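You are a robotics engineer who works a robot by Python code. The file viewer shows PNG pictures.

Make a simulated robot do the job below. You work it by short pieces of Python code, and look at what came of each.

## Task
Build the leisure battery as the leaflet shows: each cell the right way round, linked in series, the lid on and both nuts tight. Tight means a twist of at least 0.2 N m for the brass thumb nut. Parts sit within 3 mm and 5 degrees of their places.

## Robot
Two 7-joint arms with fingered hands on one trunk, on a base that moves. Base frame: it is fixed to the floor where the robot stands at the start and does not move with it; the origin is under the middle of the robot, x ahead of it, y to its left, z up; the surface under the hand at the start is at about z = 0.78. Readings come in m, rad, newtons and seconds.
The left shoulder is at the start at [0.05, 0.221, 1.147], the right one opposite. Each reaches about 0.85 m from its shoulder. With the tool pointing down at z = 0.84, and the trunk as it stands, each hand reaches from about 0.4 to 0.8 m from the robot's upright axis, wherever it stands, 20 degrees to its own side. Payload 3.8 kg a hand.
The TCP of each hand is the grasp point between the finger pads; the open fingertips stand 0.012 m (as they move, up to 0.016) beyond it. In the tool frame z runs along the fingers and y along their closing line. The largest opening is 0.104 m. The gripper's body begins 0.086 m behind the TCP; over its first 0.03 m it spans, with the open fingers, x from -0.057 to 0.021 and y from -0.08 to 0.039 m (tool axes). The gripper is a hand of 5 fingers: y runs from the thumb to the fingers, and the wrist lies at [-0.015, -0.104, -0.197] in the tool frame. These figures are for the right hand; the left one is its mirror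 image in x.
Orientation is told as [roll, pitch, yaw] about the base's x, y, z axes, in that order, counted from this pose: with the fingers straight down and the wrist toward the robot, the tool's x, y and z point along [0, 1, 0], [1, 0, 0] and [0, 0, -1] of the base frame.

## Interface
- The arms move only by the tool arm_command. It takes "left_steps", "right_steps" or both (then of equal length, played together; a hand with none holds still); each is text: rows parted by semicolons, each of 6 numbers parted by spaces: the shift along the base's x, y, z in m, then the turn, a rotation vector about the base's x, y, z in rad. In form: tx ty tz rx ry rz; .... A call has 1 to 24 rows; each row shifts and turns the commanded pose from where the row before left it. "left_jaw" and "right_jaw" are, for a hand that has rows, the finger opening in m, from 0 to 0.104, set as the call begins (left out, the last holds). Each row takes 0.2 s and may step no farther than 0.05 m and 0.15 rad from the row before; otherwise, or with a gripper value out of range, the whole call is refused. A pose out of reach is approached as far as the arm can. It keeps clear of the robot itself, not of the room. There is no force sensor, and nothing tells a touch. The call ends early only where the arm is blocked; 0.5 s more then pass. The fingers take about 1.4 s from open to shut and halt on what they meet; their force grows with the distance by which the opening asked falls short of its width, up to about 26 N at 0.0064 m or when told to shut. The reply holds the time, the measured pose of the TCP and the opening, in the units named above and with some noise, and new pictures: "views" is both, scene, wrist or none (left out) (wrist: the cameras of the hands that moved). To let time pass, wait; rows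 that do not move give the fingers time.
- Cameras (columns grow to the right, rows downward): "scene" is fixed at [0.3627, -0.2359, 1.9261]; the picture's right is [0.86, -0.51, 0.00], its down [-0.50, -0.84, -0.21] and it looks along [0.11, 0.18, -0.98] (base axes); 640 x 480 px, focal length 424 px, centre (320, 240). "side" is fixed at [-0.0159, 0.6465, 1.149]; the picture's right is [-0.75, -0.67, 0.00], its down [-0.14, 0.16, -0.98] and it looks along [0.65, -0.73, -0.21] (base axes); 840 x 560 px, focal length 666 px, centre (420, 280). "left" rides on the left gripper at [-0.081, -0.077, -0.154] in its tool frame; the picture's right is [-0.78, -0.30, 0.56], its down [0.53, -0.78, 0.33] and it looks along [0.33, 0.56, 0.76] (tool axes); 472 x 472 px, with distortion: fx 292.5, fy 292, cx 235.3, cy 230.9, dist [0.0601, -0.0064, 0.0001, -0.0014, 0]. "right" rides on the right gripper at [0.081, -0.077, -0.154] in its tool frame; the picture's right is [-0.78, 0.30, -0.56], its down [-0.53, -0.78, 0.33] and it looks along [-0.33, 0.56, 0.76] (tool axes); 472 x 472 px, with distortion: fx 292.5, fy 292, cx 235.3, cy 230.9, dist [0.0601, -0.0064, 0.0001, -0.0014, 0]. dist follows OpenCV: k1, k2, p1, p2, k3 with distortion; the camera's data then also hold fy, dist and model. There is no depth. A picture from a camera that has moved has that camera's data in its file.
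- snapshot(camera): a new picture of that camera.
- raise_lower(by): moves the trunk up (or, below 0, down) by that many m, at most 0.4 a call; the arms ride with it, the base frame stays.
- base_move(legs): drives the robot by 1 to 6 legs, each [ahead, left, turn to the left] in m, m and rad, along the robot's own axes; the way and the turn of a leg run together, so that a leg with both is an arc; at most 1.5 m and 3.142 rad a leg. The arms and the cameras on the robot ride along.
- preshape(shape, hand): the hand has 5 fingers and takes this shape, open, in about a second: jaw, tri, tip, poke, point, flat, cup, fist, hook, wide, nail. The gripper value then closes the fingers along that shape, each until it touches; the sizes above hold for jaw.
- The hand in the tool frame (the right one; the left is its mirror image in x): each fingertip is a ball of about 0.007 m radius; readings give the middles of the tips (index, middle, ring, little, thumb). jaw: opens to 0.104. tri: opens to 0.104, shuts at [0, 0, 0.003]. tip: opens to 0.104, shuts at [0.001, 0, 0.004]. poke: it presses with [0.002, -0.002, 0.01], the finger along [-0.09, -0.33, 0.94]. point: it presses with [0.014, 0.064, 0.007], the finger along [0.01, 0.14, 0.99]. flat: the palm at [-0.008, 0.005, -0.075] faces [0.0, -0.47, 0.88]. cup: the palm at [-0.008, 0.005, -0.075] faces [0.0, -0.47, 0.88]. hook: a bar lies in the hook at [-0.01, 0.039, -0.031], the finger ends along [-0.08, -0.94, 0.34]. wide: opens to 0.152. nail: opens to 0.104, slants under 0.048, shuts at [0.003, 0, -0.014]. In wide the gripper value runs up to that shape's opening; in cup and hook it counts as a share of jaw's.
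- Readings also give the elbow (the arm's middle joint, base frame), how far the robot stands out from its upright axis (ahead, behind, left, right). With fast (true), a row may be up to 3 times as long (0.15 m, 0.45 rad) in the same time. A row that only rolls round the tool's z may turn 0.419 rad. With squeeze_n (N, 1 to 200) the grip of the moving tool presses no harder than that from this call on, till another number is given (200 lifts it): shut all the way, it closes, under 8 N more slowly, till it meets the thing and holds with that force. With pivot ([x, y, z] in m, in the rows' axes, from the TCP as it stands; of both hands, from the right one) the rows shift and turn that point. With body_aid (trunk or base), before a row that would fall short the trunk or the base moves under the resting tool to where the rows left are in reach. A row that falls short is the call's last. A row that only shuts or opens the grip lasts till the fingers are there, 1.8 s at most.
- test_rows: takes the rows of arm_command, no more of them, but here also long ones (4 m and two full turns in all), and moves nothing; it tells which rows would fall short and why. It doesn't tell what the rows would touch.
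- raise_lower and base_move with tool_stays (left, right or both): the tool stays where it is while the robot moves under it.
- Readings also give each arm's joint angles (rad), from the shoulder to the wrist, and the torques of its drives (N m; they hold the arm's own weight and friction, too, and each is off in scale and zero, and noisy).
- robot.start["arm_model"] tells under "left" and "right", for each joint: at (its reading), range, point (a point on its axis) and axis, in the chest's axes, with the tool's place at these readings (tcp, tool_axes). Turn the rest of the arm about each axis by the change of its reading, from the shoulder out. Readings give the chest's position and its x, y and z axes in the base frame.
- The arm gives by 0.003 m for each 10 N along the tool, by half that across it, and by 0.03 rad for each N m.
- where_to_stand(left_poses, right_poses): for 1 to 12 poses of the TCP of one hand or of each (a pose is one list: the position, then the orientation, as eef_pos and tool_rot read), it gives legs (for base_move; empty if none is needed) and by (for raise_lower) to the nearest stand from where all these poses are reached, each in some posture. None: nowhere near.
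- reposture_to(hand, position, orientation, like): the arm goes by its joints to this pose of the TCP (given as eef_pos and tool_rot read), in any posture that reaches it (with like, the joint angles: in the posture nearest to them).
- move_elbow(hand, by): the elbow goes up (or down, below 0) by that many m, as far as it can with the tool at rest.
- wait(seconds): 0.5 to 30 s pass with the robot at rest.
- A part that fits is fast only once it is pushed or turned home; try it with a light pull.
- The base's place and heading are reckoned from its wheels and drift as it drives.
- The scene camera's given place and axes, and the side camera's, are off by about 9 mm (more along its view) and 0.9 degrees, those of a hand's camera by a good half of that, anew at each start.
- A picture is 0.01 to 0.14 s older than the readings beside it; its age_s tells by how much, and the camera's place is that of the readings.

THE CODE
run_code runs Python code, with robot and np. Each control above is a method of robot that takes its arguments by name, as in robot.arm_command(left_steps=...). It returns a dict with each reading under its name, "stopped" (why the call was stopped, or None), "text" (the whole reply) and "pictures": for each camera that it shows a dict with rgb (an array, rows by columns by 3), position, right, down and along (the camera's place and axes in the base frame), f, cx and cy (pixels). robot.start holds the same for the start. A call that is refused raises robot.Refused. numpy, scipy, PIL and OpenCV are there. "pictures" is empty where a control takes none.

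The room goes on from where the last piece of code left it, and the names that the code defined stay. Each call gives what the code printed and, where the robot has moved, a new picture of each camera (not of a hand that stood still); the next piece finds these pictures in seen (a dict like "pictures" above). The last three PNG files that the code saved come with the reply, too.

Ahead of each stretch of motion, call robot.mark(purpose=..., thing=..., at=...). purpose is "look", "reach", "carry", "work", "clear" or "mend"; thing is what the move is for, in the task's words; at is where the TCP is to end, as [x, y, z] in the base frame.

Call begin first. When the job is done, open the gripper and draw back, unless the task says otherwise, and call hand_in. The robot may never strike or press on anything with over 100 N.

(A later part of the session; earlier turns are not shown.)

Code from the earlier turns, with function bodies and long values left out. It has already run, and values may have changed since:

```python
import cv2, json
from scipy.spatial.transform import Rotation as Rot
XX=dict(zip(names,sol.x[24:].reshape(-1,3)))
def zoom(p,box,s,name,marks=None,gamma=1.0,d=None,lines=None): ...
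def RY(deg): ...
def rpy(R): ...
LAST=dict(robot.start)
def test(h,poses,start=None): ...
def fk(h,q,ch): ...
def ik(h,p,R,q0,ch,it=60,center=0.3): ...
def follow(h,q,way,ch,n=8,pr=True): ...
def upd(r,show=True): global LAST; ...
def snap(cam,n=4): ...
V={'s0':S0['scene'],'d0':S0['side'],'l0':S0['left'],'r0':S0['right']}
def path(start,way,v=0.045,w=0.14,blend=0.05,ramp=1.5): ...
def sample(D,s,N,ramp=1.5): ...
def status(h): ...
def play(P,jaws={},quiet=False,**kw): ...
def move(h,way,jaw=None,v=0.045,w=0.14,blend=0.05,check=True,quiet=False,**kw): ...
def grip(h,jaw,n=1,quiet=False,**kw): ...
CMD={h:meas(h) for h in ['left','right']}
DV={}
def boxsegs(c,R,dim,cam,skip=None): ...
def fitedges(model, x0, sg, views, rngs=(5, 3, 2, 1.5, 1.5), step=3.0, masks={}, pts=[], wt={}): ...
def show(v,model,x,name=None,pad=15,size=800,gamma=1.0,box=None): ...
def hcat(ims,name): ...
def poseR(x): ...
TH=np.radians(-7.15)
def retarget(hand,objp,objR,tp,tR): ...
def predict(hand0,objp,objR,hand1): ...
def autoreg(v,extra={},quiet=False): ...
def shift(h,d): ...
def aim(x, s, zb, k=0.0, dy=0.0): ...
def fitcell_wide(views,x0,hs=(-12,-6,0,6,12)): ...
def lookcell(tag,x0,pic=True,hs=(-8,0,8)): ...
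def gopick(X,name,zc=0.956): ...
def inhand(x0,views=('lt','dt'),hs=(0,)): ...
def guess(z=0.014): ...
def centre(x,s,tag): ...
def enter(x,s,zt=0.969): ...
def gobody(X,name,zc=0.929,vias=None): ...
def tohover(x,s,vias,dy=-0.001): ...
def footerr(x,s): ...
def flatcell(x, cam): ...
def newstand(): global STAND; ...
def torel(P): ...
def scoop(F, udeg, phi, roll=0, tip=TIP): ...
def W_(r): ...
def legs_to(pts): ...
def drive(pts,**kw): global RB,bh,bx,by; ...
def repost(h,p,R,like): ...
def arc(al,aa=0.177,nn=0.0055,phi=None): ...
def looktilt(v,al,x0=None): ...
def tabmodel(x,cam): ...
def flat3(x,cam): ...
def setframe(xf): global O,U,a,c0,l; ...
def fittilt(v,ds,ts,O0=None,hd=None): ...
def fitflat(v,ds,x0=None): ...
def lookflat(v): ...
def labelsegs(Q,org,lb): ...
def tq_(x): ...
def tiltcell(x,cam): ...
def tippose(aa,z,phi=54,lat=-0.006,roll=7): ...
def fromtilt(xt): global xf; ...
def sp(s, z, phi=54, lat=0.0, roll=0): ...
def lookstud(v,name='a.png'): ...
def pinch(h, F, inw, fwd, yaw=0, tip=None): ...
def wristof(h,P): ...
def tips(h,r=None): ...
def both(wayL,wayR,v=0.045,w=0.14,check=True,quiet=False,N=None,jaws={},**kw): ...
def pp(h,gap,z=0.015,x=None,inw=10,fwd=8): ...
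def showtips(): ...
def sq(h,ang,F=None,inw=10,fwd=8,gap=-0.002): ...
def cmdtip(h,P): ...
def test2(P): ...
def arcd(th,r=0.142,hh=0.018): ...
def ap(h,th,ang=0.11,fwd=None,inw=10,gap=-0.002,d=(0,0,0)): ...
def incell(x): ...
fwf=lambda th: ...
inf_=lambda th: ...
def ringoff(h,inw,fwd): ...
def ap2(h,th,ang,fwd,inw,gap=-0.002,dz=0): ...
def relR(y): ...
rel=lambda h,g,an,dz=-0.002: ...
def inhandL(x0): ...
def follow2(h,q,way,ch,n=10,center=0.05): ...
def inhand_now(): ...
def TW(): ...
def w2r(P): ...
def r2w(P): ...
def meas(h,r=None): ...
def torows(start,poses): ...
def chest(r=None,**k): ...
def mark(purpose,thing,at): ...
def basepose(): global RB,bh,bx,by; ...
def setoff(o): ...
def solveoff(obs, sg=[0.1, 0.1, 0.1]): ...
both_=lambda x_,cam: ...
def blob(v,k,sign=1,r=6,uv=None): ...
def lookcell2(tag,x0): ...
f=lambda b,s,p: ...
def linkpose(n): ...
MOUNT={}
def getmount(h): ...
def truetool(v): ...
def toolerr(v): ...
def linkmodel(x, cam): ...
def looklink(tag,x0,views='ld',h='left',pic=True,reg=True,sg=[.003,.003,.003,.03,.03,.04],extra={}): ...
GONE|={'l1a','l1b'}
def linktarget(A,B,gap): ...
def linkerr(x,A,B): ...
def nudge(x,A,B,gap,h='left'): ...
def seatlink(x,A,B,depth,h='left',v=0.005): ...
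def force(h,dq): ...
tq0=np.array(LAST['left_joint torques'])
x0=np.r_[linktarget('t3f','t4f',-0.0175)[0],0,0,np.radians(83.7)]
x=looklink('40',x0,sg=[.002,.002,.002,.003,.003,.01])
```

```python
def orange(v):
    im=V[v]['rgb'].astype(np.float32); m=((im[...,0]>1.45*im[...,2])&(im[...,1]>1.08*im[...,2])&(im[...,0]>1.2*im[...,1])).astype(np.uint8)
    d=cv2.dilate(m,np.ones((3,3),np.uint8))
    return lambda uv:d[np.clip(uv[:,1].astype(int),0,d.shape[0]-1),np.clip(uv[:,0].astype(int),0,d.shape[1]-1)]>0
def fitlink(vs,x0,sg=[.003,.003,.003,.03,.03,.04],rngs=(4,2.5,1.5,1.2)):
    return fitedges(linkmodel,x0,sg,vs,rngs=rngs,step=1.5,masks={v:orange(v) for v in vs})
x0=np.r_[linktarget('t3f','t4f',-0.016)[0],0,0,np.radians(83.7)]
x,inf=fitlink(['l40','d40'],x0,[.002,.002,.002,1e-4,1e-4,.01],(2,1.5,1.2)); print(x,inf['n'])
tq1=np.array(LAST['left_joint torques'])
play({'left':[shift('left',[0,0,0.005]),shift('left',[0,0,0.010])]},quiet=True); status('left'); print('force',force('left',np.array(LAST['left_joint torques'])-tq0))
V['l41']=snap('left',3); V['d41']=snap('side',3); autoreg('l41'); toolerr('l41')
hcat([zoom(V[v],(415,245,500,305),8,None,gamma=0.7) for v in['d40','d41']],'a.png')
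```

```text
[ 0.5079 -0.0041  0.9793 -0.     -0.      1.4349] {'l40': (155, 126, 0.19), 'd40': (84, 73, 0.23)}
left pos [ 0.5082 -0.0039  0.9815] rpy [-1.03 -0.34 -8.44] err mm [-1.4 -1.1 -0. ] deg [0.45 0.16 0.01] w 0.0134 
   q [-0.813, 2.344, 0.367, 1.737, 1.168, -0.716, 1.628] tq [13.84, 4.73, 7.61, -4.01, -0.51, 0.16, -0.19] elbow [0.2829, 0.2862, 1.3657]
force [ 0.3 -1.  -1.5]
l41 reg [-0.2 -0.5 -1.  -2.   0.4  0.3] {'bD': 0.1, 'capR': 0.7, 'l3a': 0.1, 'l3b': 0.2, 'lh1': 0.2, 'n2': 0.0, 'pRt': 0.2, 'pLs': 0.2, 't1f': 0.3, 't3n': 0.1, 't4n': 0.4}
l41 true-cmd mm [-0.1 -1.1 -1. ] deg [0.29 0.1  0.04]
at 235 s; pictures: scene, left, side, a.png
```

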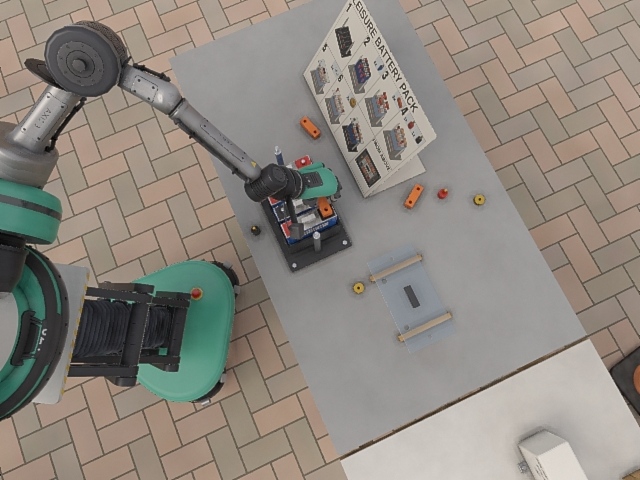

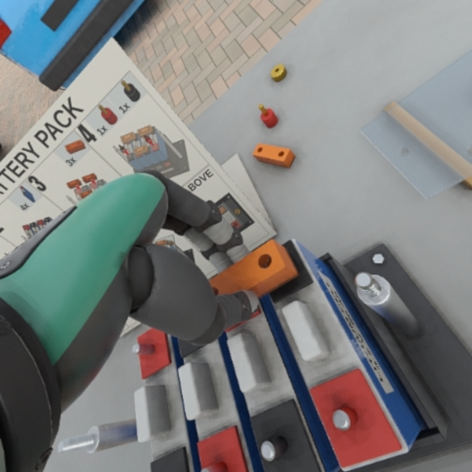

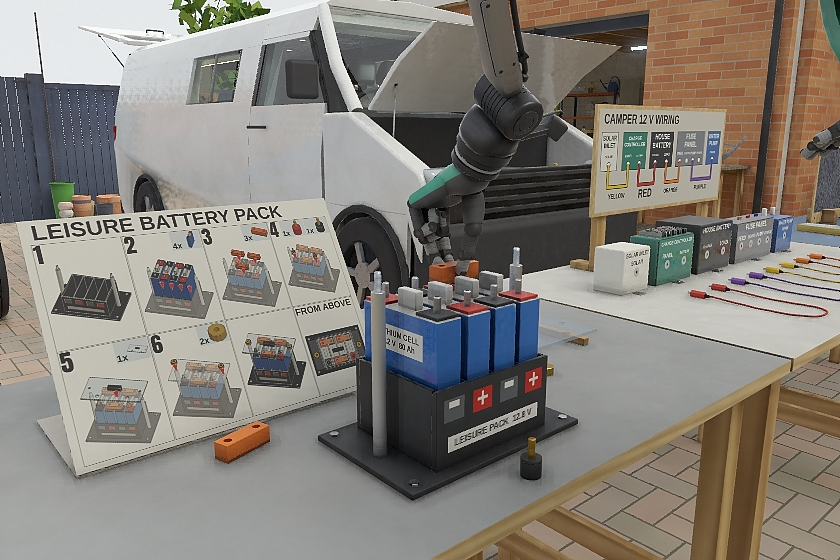

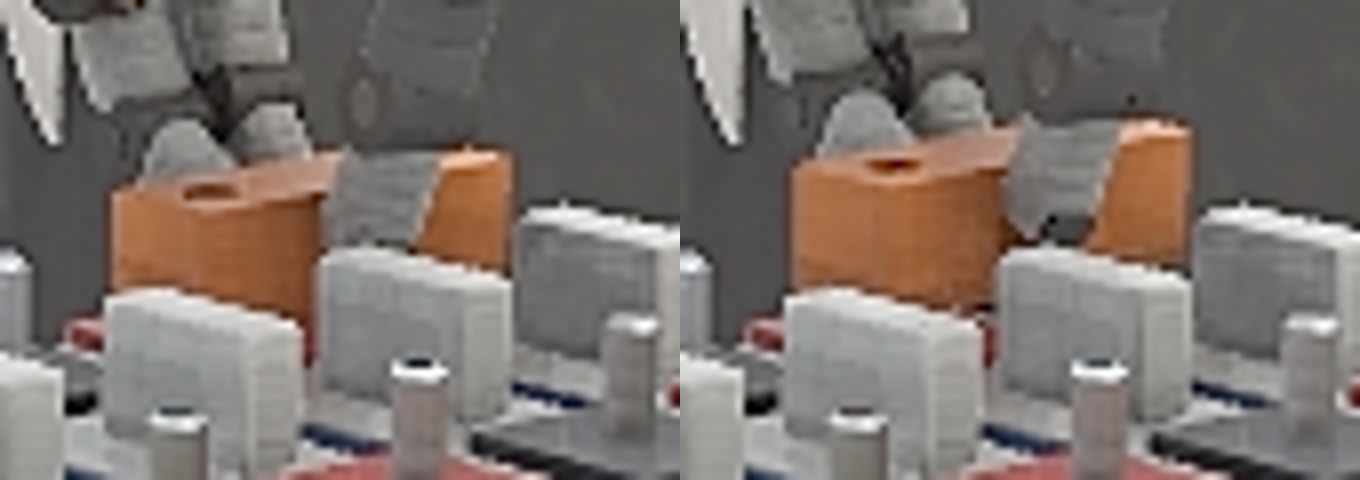

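```python
def padmodel(x,cam):
    R=Rot.from_euler('z',TH).as_matrix(); return boxsegs(x[:3]-[0,0,x[5]/2],R,x[3:6],cam)
for k,vs in [('t4n',['l37','d37','l34']),('t2n',['l34','d34']),('t3n',['l37','d37','l34'])]:
    xp,inf=fitedges(padmodel,[*XX[k][:2],0.9585,0.035,0.032,0.003],[.002,.002,.002,.003,.003,.001],vs,rngs=(3,2,1.5,1.2),step=1.5); print(k,xp,inf['n'])
    if k=='t4n': hcat([show(v,padmodel,xp,size=450,pad=10,gamma=0.7) for v in vs],'a.png')
x40,inf=fitlink(['l40','d40'],np.r_[linktarget('t3f','t4f',-0.0165)[0],0,0,np.radians(83.7)],[.002,.002,.002,1e-4,1e-4,1e-3],(1.5,1.2)); print(x40,inf['n'])
hcat([show(v,linkmodel,x40,size=650,pad=15,gamma=0.7) for v in['l40','d40']],'b.png')
```

```text
t4n [ 0.4163 -0.0141  0.9571  0.0358  0.0328  0.0015] {'l37': (233, 232, 0.15), 'd37': (71, 48, 0.25), 'l34': (121, 92, 0.28)}
t2n [0.426  0.0719 0.9571 0.0358 0.032  0.0033] {'l34': (165, 162, 0.08), 'd34': (85, 70, 0.11)}
t3n [ 0.4211  0.0294  0.9563  0.0356  0.0334 -0.    ] {'l37': (192, 187, 0.07), 'd37': (69, 25, 0.66), 'l34': (143, 122, 0.19)}
[ 0.5079 -0.0041  0.9793 -0.     -0.      1.435 ] {'l40': (154, 125, 0.2), 'd40': (84, 72, 0.22)}
at 235 s; pictures: a.png, b.png
```

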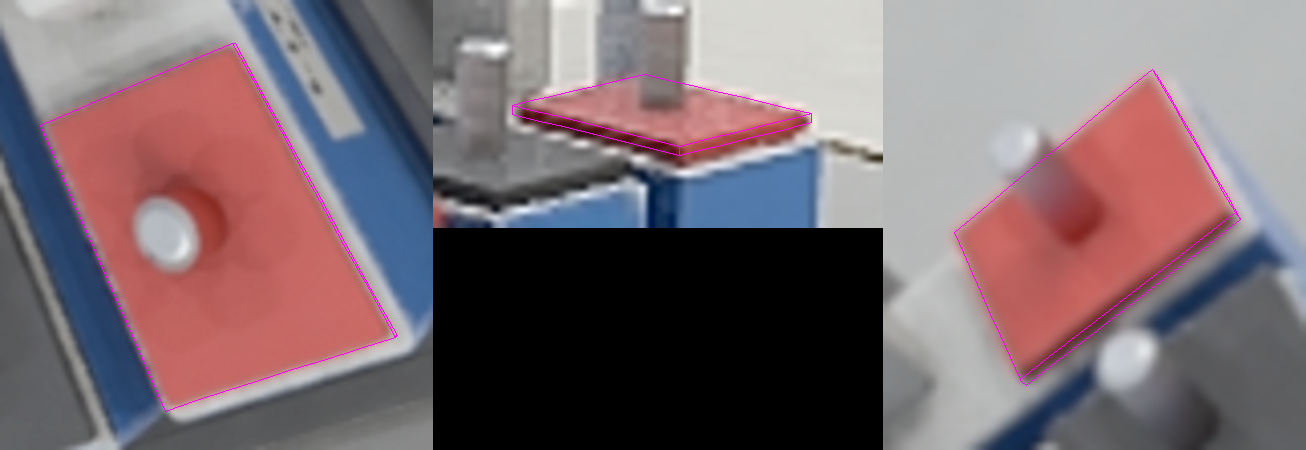

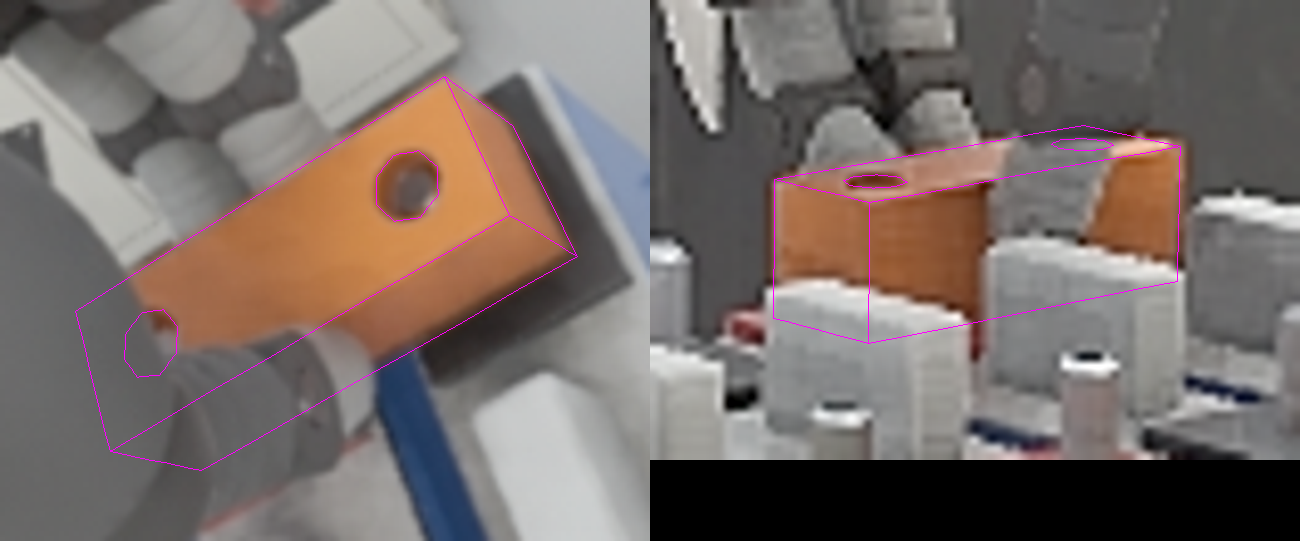

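```python
zs=0.9772
p,R=CMD['left']; at=lambda z:(np.r_[p[:2],z],R)
play({'left':[at(zs),at(zs-0.006),at(zs-0.011),at(zs-0.011)]},quiet=True); status('left'); print('force',force('left',np.array(LAST['left_joint torques'])-tq0))
V['d42']=snap('side',3); zp=meas('left')[0][2]
play({'left':[at(zs-0.004),at(zs+0.003)]},quiet=True); status('left'); print('force',force('left',np.array(LAST['left_joint torques'])-tq0))
V['d43']=snap('side',3)
hcat([zoom(V[v],(415,245,500,305),6,None,gamma=0.7) for v in['d40','d42','d43']],'a.png')
```

```text
left pos [ 0.5093 -0.0046  0.9767] rpy [-1.26 -0.8  -8.44] err mm [-0.3 -1.8 10.5] deg [ 0.16 -0.26  0.01] w 0.0138 
   q [-0.841, 2.347, 0.374, 1.723, 1.143, -0.705, 1.651] tq [6.84, 4.35, 3.98, -0.54, 0.39, 0.73, -0.34] elbow [0.2844, 0.2834, 1.3636]
force [  0.2  -3.8 -16. ]
left pos [ 0.5093 -0.0035  0.9797] rpy [-1.15 -0.46 -8.49] err mm [-0.3 -0.7 -0.5] deg [ 0.32  0.06 -0.04] w 0.0135 
   q [-0.819, 2.34, 0.368, 1.735, 1.164, -0.714, 1.628] tq [13.75, 4.9, 7.2, -3.88, -0.66, 0.19, -0.2] elbow [0.2807, 0.2854, 1.3675]
force [ 0.8 -1.2 -2.1]
at 237 s; pictures: scene, side, a.png
```

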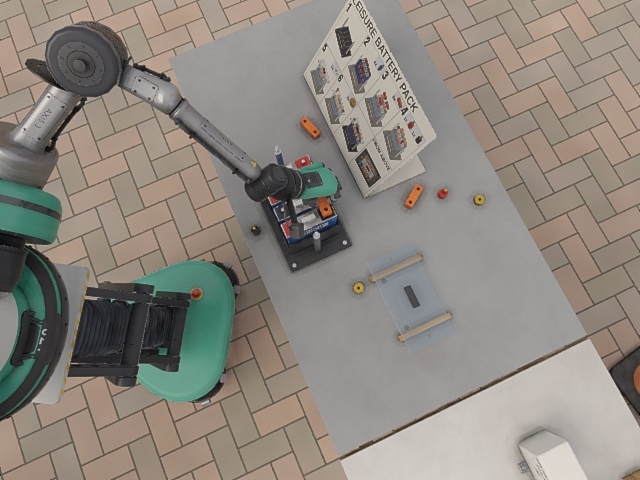

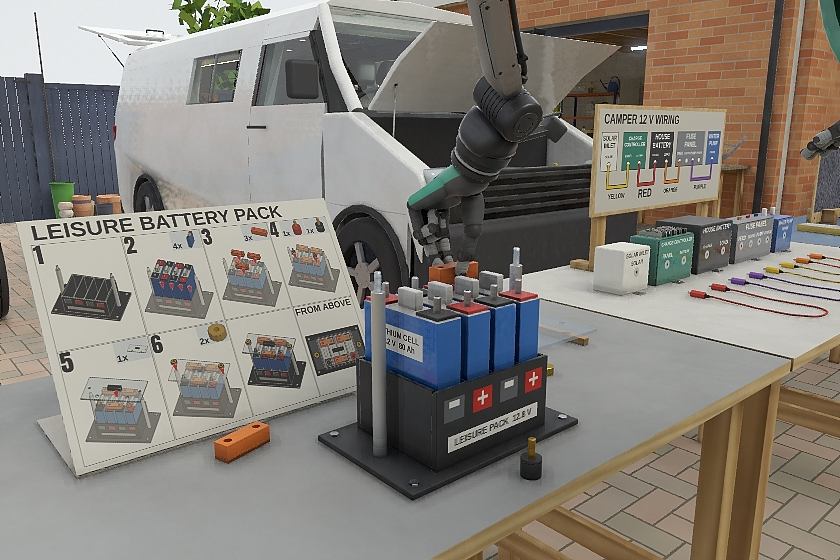

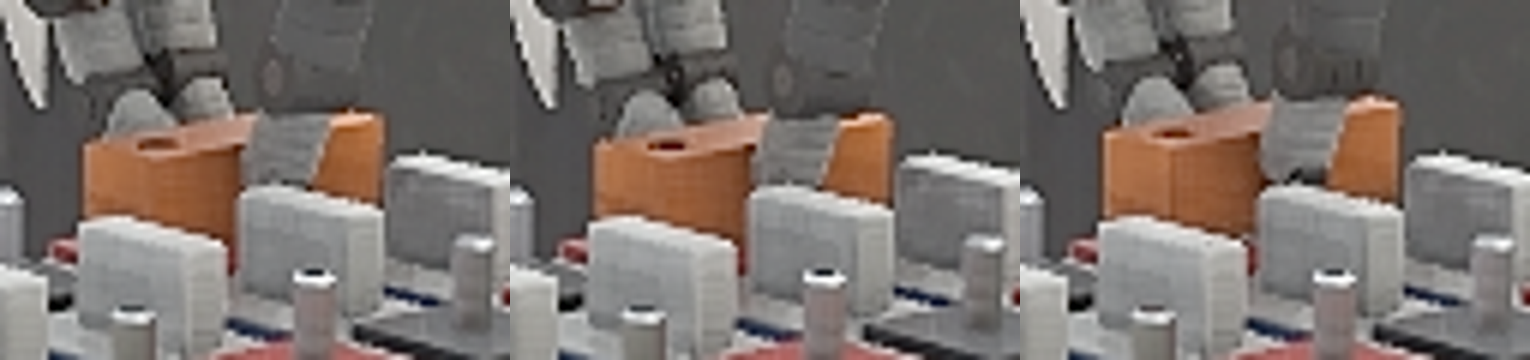

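```python
play({'left':[at(zs-0.002)]},quiet=True)
mark('clear','first link',np.r_[p[:2],1.03])
play({'left':[at(zs),at(zs)]},{'left':0.038},quiet=True); print(LAST['left_width'])
c,hd=linkpose(2); print(c,hd); hd%=180
def lean(yaw,deg):
    R=RY(yaw); return Rot.from_rotvec(R[:,1]*np.radians(-deg)).as_matrix()@R
Rg=lean(hd-90,13); g=np.r_[c[:2],0.798]
print('cam',g+Rg@MOUNT['left'][0],'wrist',wristof('left',(g,Rg)))
p,R=CMD['left']
way=[((p[0],p[1],1.02),R),((0.60,0.22,1.03),lean(0,10)),((c[0],c[1],0.85),Rg)]
follow('left',LAST['left_joint angles'],way+[(g,Rg)],chest()); print(test('left',[(np.array(a_),b_) for a_,b_ in way]+[(g,Rg)]))
```

```text
0.0218
[0.6213 0.2476 0.8025] -80.51461772073043
cam [0.5526 0.1912 0.9663] wrist [0.5086 0.2886 0.9868]
[ 0.51  -0.003  1.02 ]  [-0.76  2.25  0.46  1.76  1.21 -0.83  1.49] margin 0.26 err 0.000 elbow [0.27 0.29 1.36]
[0.6  0.22 1.03]  [ 0.05  1.66 -0.17  1.52  1.35 -0.8   0.81] margin 0.40 err 0.000 elbow [0.21 0.43 1.27]
[0.621 0.248 0.85 ]  [ 0.21  1.14 -0.27  1.18  0.91 -0.69  0.82] margin 0.98 err 0.000 elbow [0.21 0.39 1.13]
[0.621 0.248 0.798]  [ 0.28  1.02 -0.33  1.02  0.88 -0.61  0.74] margin 0.98 err 0.000 elbow [0.21 0.37 1.1 ]
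left hand would fall short: row 4 (row 4: joint 1 at its end (1 is at the shoulder); short by 0.052 m and 0.0 rad; another posture of the arm reaches the last pose; with body_aid the robot looks for a place from which the rows are in reach)
left fingertips at the last pose, as now bent (base frame): [[0.655, 0.275, 0.796], [0.654, 0.29, 0.792], [0.619, 0.315, 0.854], [0.616, 0.328, 0.856], [0.606, 0.273, 0.795]]
at 239 s; pictures: scene, left, side
```

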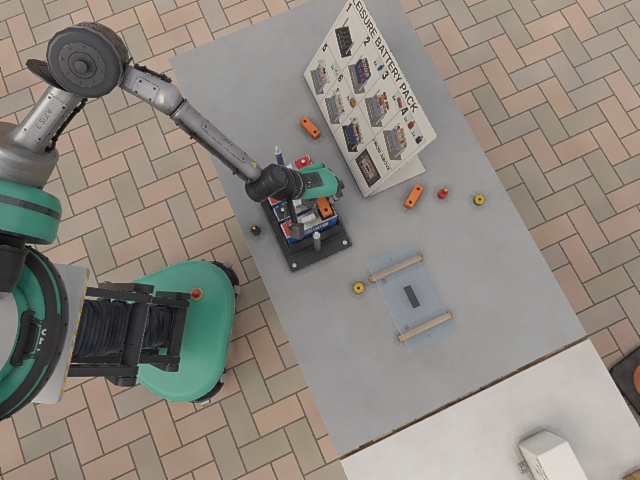

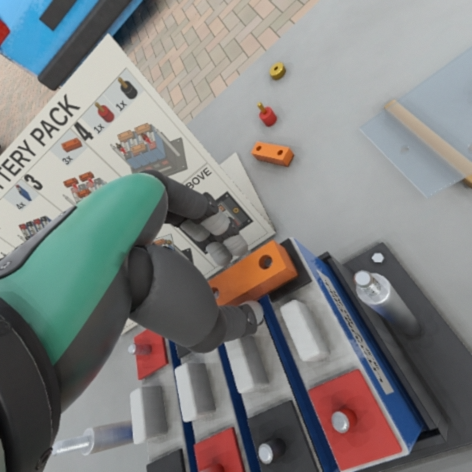

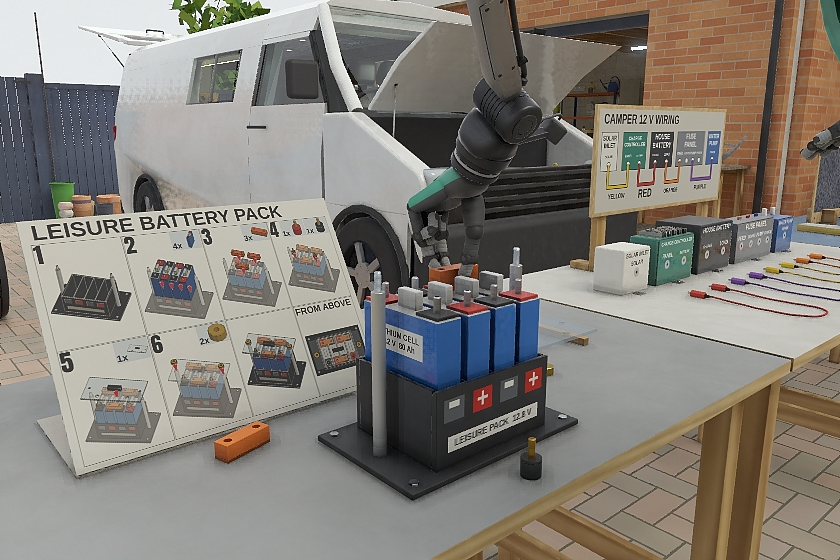

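```python
play({'left':[at(0.985),at(1.0),at(1.02),at(1.035)]},quiet=True); print(LAST['left_width'])
mark('reach','second link',g)
r=upd(robot.move_elbow(hand='left',by=-0.2)); status('left')
way=[((0.60,0.22,1.035),lean(0,10)),((c[0],c[1],0.85),Rg)]
print(test('left',[(np.array(a_),b_) for a_,b_ in way]+[(g,Rg)]))
V['l44']=snap('left',3); V['d44']=snap('side',3); o=autoreg('l44'); toolerr('l44')
x1,inf=fitlink(['l44','d44'],np.r_[linktarget('t3f','t4f',-0.0175)[0],0,0,np.radians(83.7)],[.002,.002,.002,1e-4,1e-4,.02],(2,1.5,1.2)); print(x1,inf['n']); linkerr(x1,'t3f','t4f')
hcat([show(v,linkmodel,x1,size=650,pad=15,gamma=0.7) for v in['l44','d44']],'a.png')
```

```text
0.0386
t 241.6 stopped: None
left pos [ 0.5112 -0.0025  1.0365] rpy [-1.09 -0.34 -8.49] err mm [1.6 0.3 1.5] deg [ 0.4   0.17 -0.04] w 0.0386 
   q [-1.126, 2.007, 1.051, 1.763, 1.07, -1.121, 1.307] tq [12.83, 2.73, 9.15, -1.67, -0.87, 0.37, -0.13] elbow [0.2855, 0.3459, 1.2909]
left hand would fall short: row 3 (row 3: joint 1 at its end (1 is at the shoulder); short by 0.052 m and 0.0 rad; another posture of the arm reaches the last pose; with body_aid the robot looks for a place from which the rows are in reach)
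left fingertips at the last pose, as now bent (base frame): [[0.659, 0.274, 0.796], [0.656, 0.29, 0.792], [0.618, 0.313, 0.847], [0.614, 0.326, 0.85], [0.604, 0.272, 0.795]]
l44 reg [-0.3  1.  -0.4  0.6 -0.5  0.3] {'bD': 0.3, 'capR': 0.5, 'l3a': 0.1, 'l3b': 0.4, 'lh1': 0.1, 'n2': 0.1, 'pRt': 0.1, 'pLt': 0.1, 'pLs': 0.4, 't2n': 0.6, 't3n': 0.2, 't4n': 0.3}
l44 true-cmd mm [ 0.8 -0.   0.4] deg [0.33 0.11 0.01]
[ 0.5079 -0.0036  0.9793 -0.     -0.      1.4394] {'l44': (196, 168, 0.16), 'd44': (111, 105, 0.15)}
hole-stud mm (along,lateral,z) [  0.5   0.3 -17.2] [ -0.5   0.1 -17.2] tilt [-0. -0.]
at 242 s; pictures: scene, left, side, a.png
```

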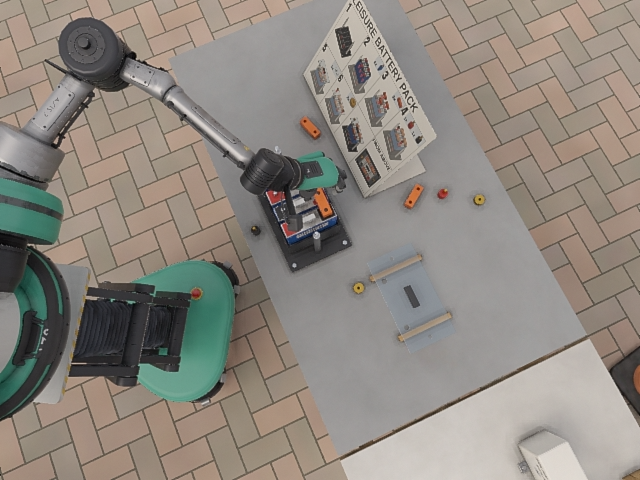

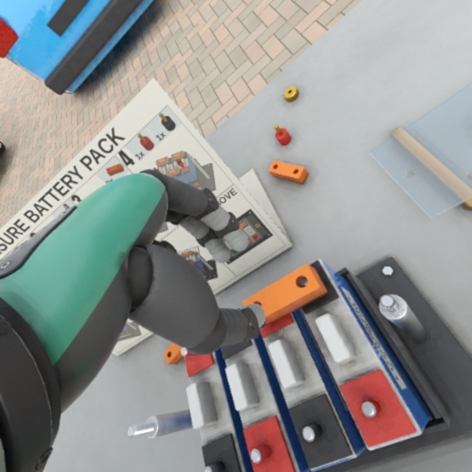

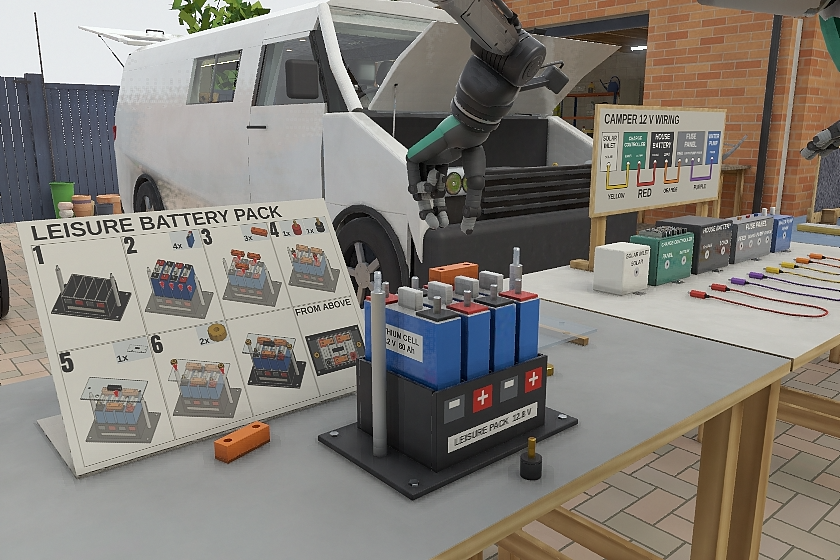

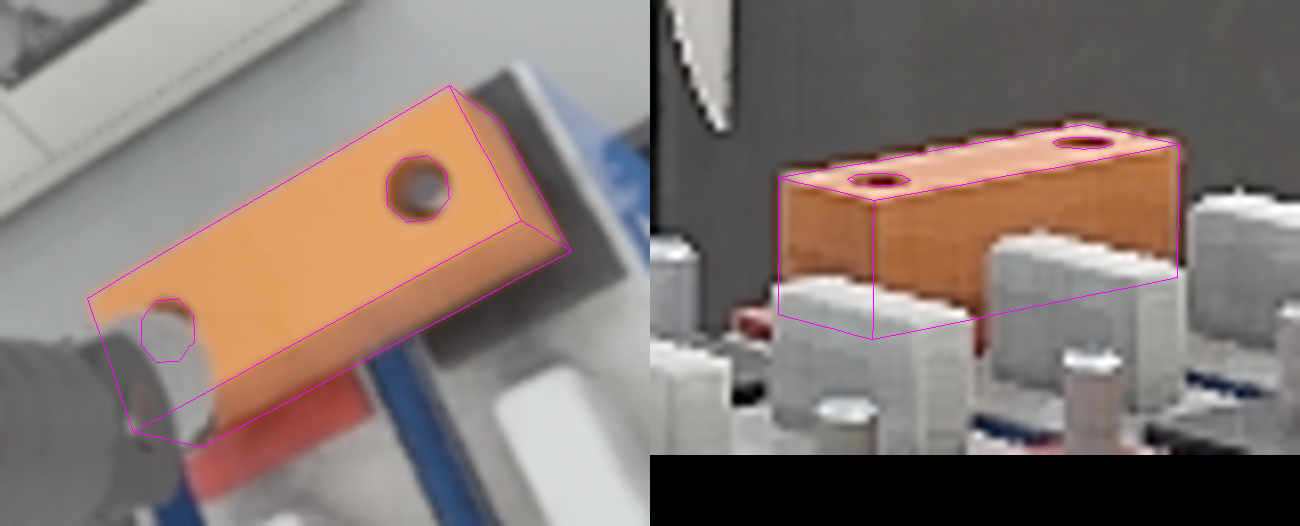

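```python
for via in [[((0.54,0.26,1.04),lean(-10,12))],[((0.50,0.30,1.04),lean(-10,12))],[((0.52,0.28,1.04),lean(-30,12)),((0.58,0.29,0.92),lean(-15,13))],[((0.48,0.33,1.04),lean(-20,12)),((0.56,0.32,0.90),lean(-10,13))]]:
    W=[(np.array(a_),b_) for a_,b_ in via]+[(g+[0,0,0.05],Rg),(g,Rg)]
    D,s,N=path(CMD['left'],W); print([v[0] for v in via],N,test('left',sample(D,s,N)).split('\n')[0][:120])
ch=chest(); q0=np.array(LAST['left_joint angles'])
for tgt in [(0.60,0.23,1.04),(0.61,0.24,1.0),(0.58,0.24,1.08)]:
    q,e,m,pts=ik('left',np.array(tgt),Rg,[0.5,1.1,-0.5,1.5,1.0,-1.0,0.6],ch); print(q.round(2),e,m,pts[3].round(2))
    print([fk('left',q0+(q-q0)*t,ch)[0].round(3).tolist() for t in np.linspace(0,1,9)])
```

```text
[(0.54, 0.26, 1.04)] 13 every row is in reach
[(0.5, 0.3, 1.04)] 14 every row is in reach
[(0.52, 0.28, 1.04), (0.58, 0.29, 0.92)] 15 every row is in reach
[(0.48, 0.33, 1.04), (0.56, 0.32, 0.9)] 16 every row is in reach
[ 0.21  1.73 -0.36  1.56  1.32 -0.8   1.05] 3.5180259244928043e-16 0.835248760930758 [0.2  0.43 1.29]
[[0.51, -0.003, 1.037], [0.534, 0.033, 1.048], [0.555, 0.071, 1.058], [0.571, 0.107, 1.065], [0.582, 0.142, 1.068], [0.591, 0.173, 1.067], [0.596, 0.199, 1.061], [0.598, 0.218, 1.052], [0.6, 0.23, 1.04]]
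[ 0.13  1.63 -0.3   1.49  1.25 -0.76  1.01] 1.3415226949225614e-16 0.9363045296158838 [0.21 0.43 1.26]
[[0.51, -0.003, 1.037], [0.539, 0.039, 1.047], [0.563, 0.082, 1.054], [0.581, 0.123, 1.057], [0.593, 0.161, 1.055], [0.601, 0.193, 1.047], [0.606, 0.217, 1.035], [0.609, 0.233, 1.018], [0.61, 0.24, 1.0]]
[ 0.38  1.88 -0.53  1.65  1.44 -0.79  1.04] 2.779034526180371e-16 0.684991923499727 [0.18 0.44 1.33]
[[0.51, -0.003, 1.037], [0.528, 0.026, 1.05], [0.544, 0.058, 1.063], [0.557, 0.093, 1.074], [0.568, 0.127, 1.083], [0.575, 0.161, 1.088], [0.579, 0.191, 1.089], [0.58, 0.218, 1.087], [0.58, 0.24, 1.08]]
at 242 s; pictures: scene, side
```

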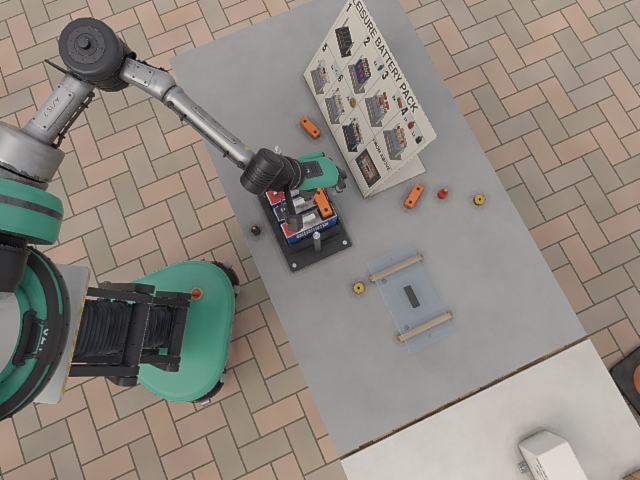

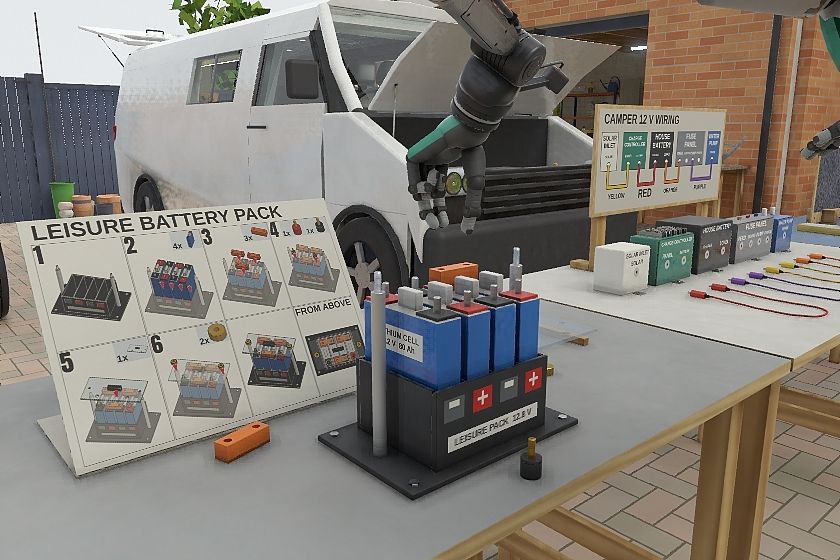

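```python
move('left',[((0.545,0.26,1.04),lean(-8,12)),(g+[0,0,0.045],Rg)],blend=0.05)
V['l45']=snap('left',3); V['d45']=snap('side',3); o=autoreg('l45'); e=toolerr('l45')
xl,inf=fitlink(['l45','d45'],[*c,0,0,np.radians(hd)],[.002,.002,.001,1e-4,1e-4,.02],(3,2,1.5,1.2)); print(xl,inf['n'],np.degrees(xl[5]))
hcat([show(v,linkmodel,xl,size=600,pad=40,gamma=0.7) for v in['l45','d45']],'a.png')
```

```text
t 245.2 rows 12
left pos [0.6204 0.2472 0.8436] rpy [-12.66   0.11   9.1 ] err mm [-0.9 -0.4  0.6] deg [ 0.31  0.17 -0.39] w 0.0386 
   q [0.178, 1.007, -0.079, 1.164, 0.812, -0.77, 0.702] tq [9.14, 13.1, 7.94, 2.73, -0.45, 0.94, -0.19] elbow [0.2043, 0.3954, 1.0982]
no registration l45 ['bA']
l45 true-cmd mm [-1.1 -1.9 -0.1] deg [ 0.21  0.17 -0.24]
[ 0.6208  0.2472  0.8022 -0.      0.      1.73  ] {'l45': (182, 172, 0.16), 'd45': (175, 164, 0.16)} 99.12104596677071
at 245 s; pictures: scene, left, side, a.png
```

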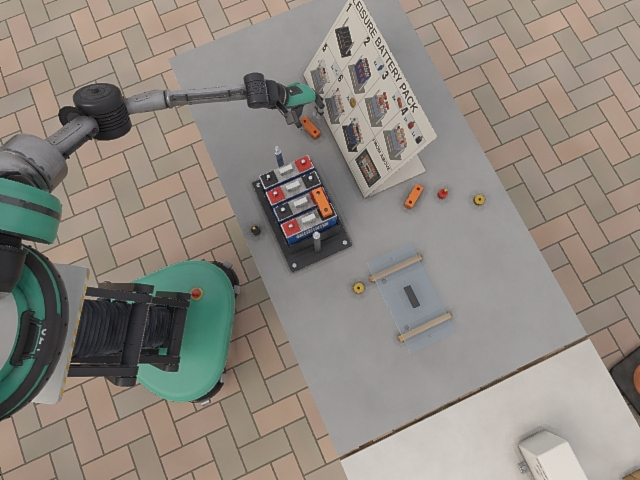

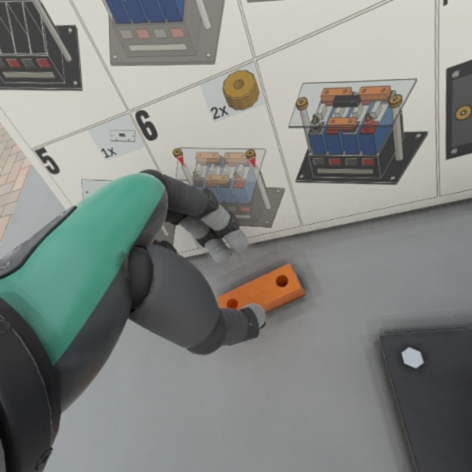

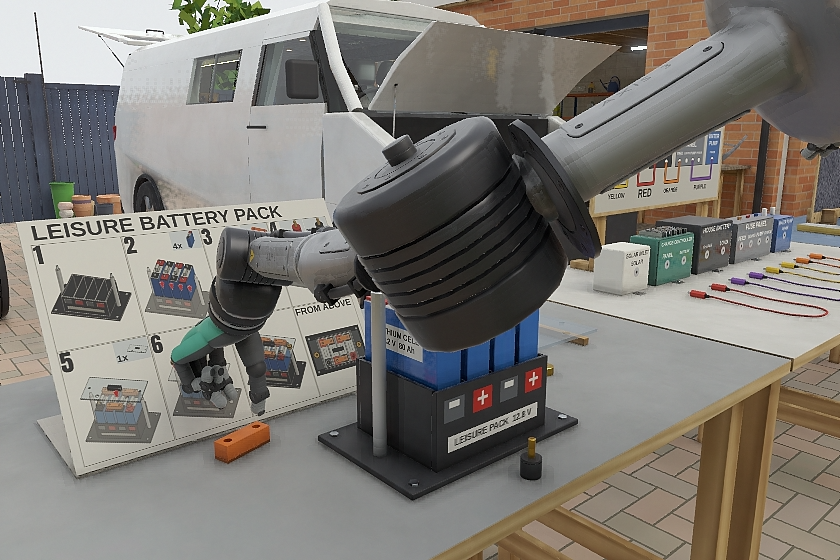

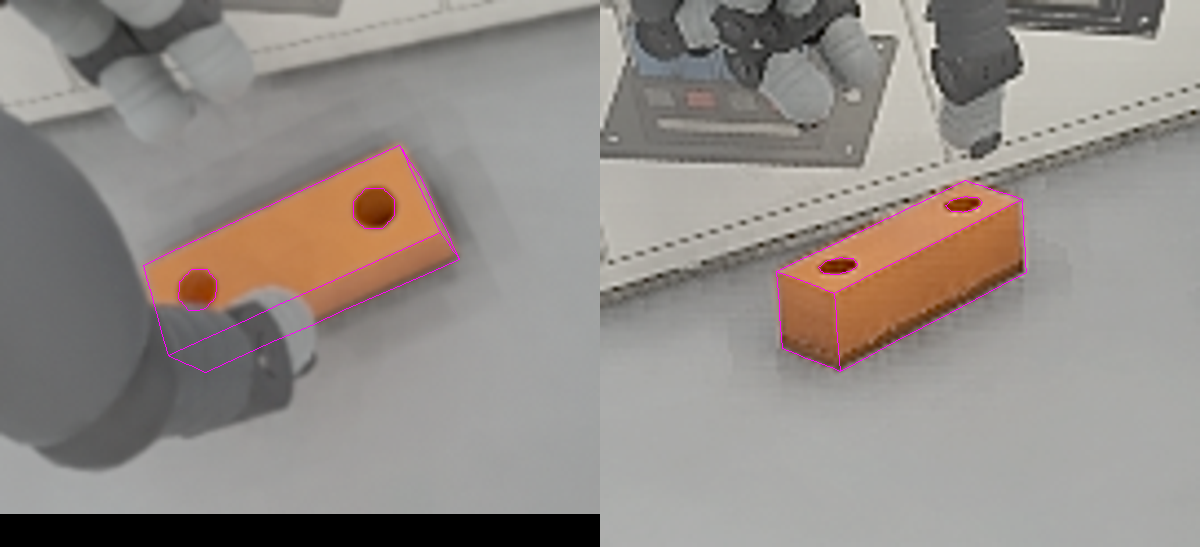

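```python
g=np.r_[xl[:2],0.7985]+[0.001,0.001,0]; Rg=lean(np.degrees(xl[5])-90,13)
move('left',[(g,Rg)],v=0.02,quiet=True); grip('left',0.0,quiet=True); status('left')
GONE|={'l2a','l2b'}
def looklink(tag,x0,views='ld',h='left',pic=True,sg=[.003,.003,.003,.03,.03,.04]):
    c_=h[0]; V[c_+tag]=snap(h,3); DV.pop(c_+tag,None)
    if 'd' in views: V['d'+tag]=snap('side',3)
    if 's' in views: V['s'+tag]=snap('scene',4)
    autoreg(c_+tag); vs=[v+tag for v in views]
    x,inf=fitlink(vs,x0,sg); tp,tR=truetool(c_+tag)
    print('link',x[:3],np.degrees(x[3:]).round(2),inf['n'],'\n  in hand',tR.T@(x[:3]-tp),np.degrees(Rot.from_matrix(np.diag([1,-1,-1])@tR.T@poseR(x)).as_rotvec()).round(1),'w',LAST[h+'_width'])
    if pic: hcat([show(v,linkmodel,x,size=650,pad=25,gamma=0.7) for v in vs],'a.png')
    return x
x=looklink('46',xl); print(LAST['left_fingertips'])
```

```text
left pos [0.6205 0.2467 0.7973] rpy [-12.61   0.11   9.15] err mm [-1.3 -1.5 -1.2] deg [0.37 0.18 0.03] w 0.0182 
   q [0.244, 0.92, -0.129, 1.019, 0.785, -0.677, 0.635] tq [9.91, 12.04, 7.1, 2.85, -0.34, 1.01, -0.19] elbow [0.2088, 0.3745, 1.0813]
no registration l46 ['bA']
link [0.6193 0.2464 0.8014] [ -3.47  -1.31 101.17] {'l46': (191, 156, 0.26), 'd46': (128, 81, 0.46)} 
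  in hand [-0.     -0.0013 -0.0047] [ -3.8 -14.1   1.7] w 0.0182
[[-0.0088, 0.0142, 0.0032], [0.009, 0.0138, 0.0041], [0.0252, -0.0064, -0.058], [0.0375, -0.0078, -0.0638], [-0.0001, -0.0167, 0.0019]]
at 248 s; pictures: scene, left, side, a.png
```

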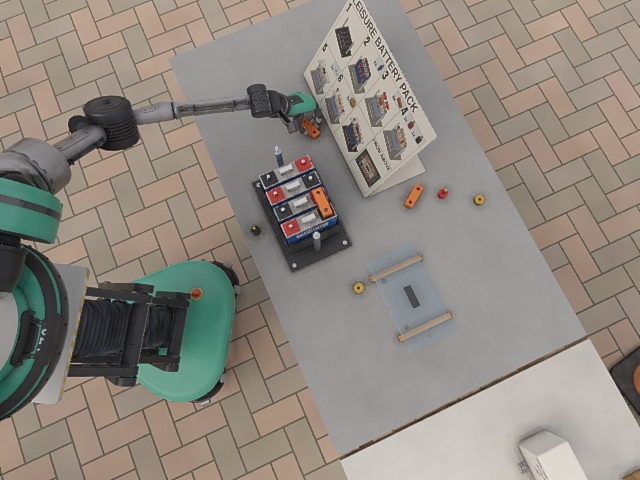

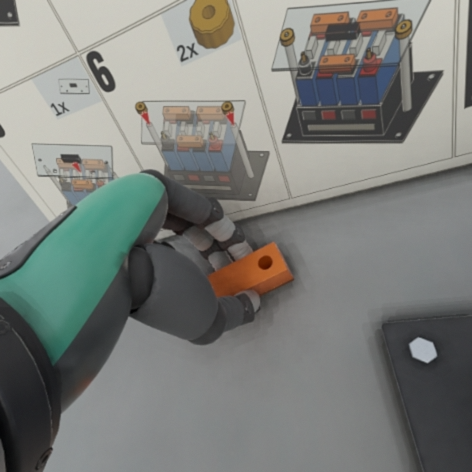

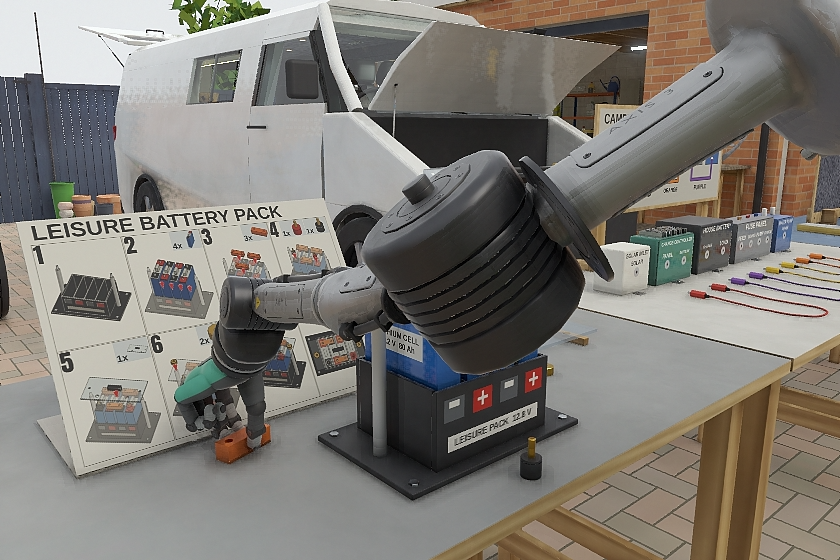

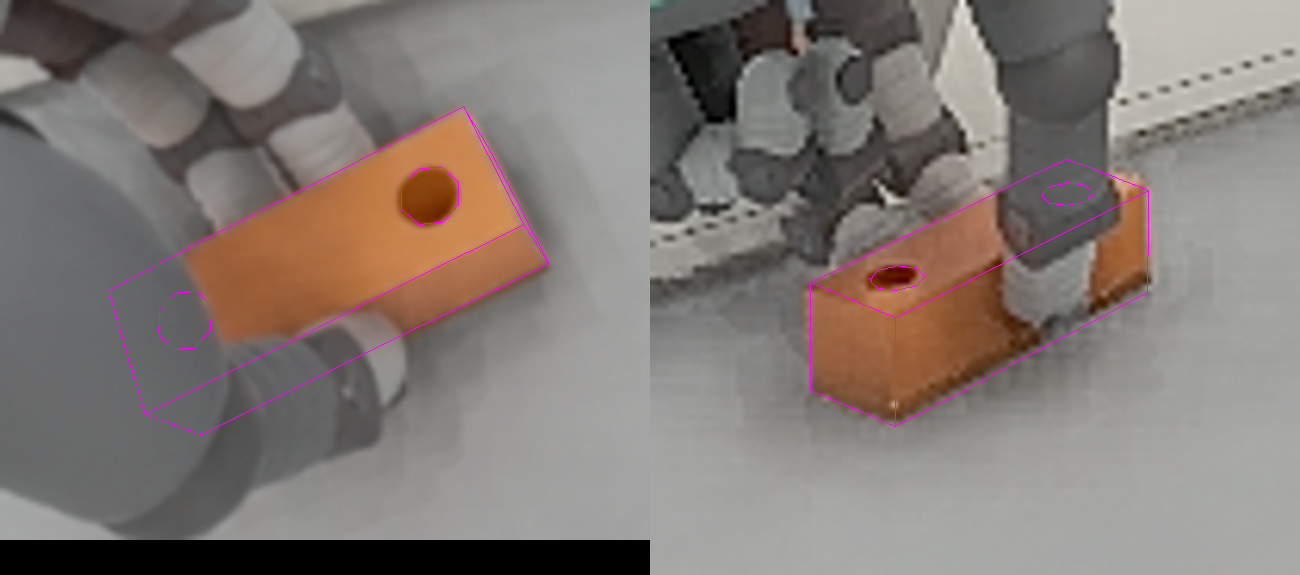

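```python
x[3:5]=0; x[2]=0.802
tp,tR=linktarget('t1f','t2f',0.0045)
h0=CMD['left']; H=retarget(h0,x[:3],poseR(x),tp,tR); print(H[0],np.degrees(rpy(H[1])))
p,R=h0
way=[(p+[0,0,0.05],R),((p[0]-0.03,p[1]-0.0,1.04),lean(0,13)),(H[0]+[0.005,0.015,0.04],H[1]),H]
mark('carry','second link',H[0]-[0,0,0.022])
print(test('left',[(np.array(a_),b_) for a_,b_ in way]+[(H[0]-[0,0,0.025],H[1])]).split('\n')[0])
move('left',way,blend=0.03); upd(robot.wait(seconds=0.5),False)
x=looklink('47',predict(h0,x[:3],poseR(x),CMD['left'])); linkerr(x,'t1f','t2f')
```

```text
[0.5216 0.0844 0.9973] [-13.       0.     -10.7978]
every row is in reach
t 250.8 rows 12
left pos [0.5216 0.0811 0.9978] rpy [-12.83   0.23 -11.07] err mm [-0.1 -3.3  0.5] deg [ 0.21  0.19 -0.27] w 0.0157 
   q [0.237, 1.279, -0.176, 1.801, 0.974, -1.058, 0.897] tq [10.01, 10.89, 10.46, 1.16, -0.51, 0.95, -0.21] elbow [0.2207, 0.4259, 1.1657]
l47 reg [-0.4  1.1  1.4  1.3  1.5 -0.6] {'capR': 0.3, 'l3a': 0.3, 'l3b': 0.3, 'lh1': 0.5, 'n2': 0.3, 'pLs': 0.0}
link [0.5214 0.0833 1.003 ] [ 0.7  -0.05 79.18] {'l47': (175, 144, 0.16), 'd47': (138, 125, 0.16)} 
  in hand [ 0.001  -0.0003 -0.0038] [  0.3 -12.9   0.2] w 0.0157
hole-stud mm (along,lateral,z) [ 3.3 -0.1  6.5] [1.7 0.3 6.4] tilt [ 0.7 -0. ]
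at 251 s; pictures: scene, left, side, a.png
```

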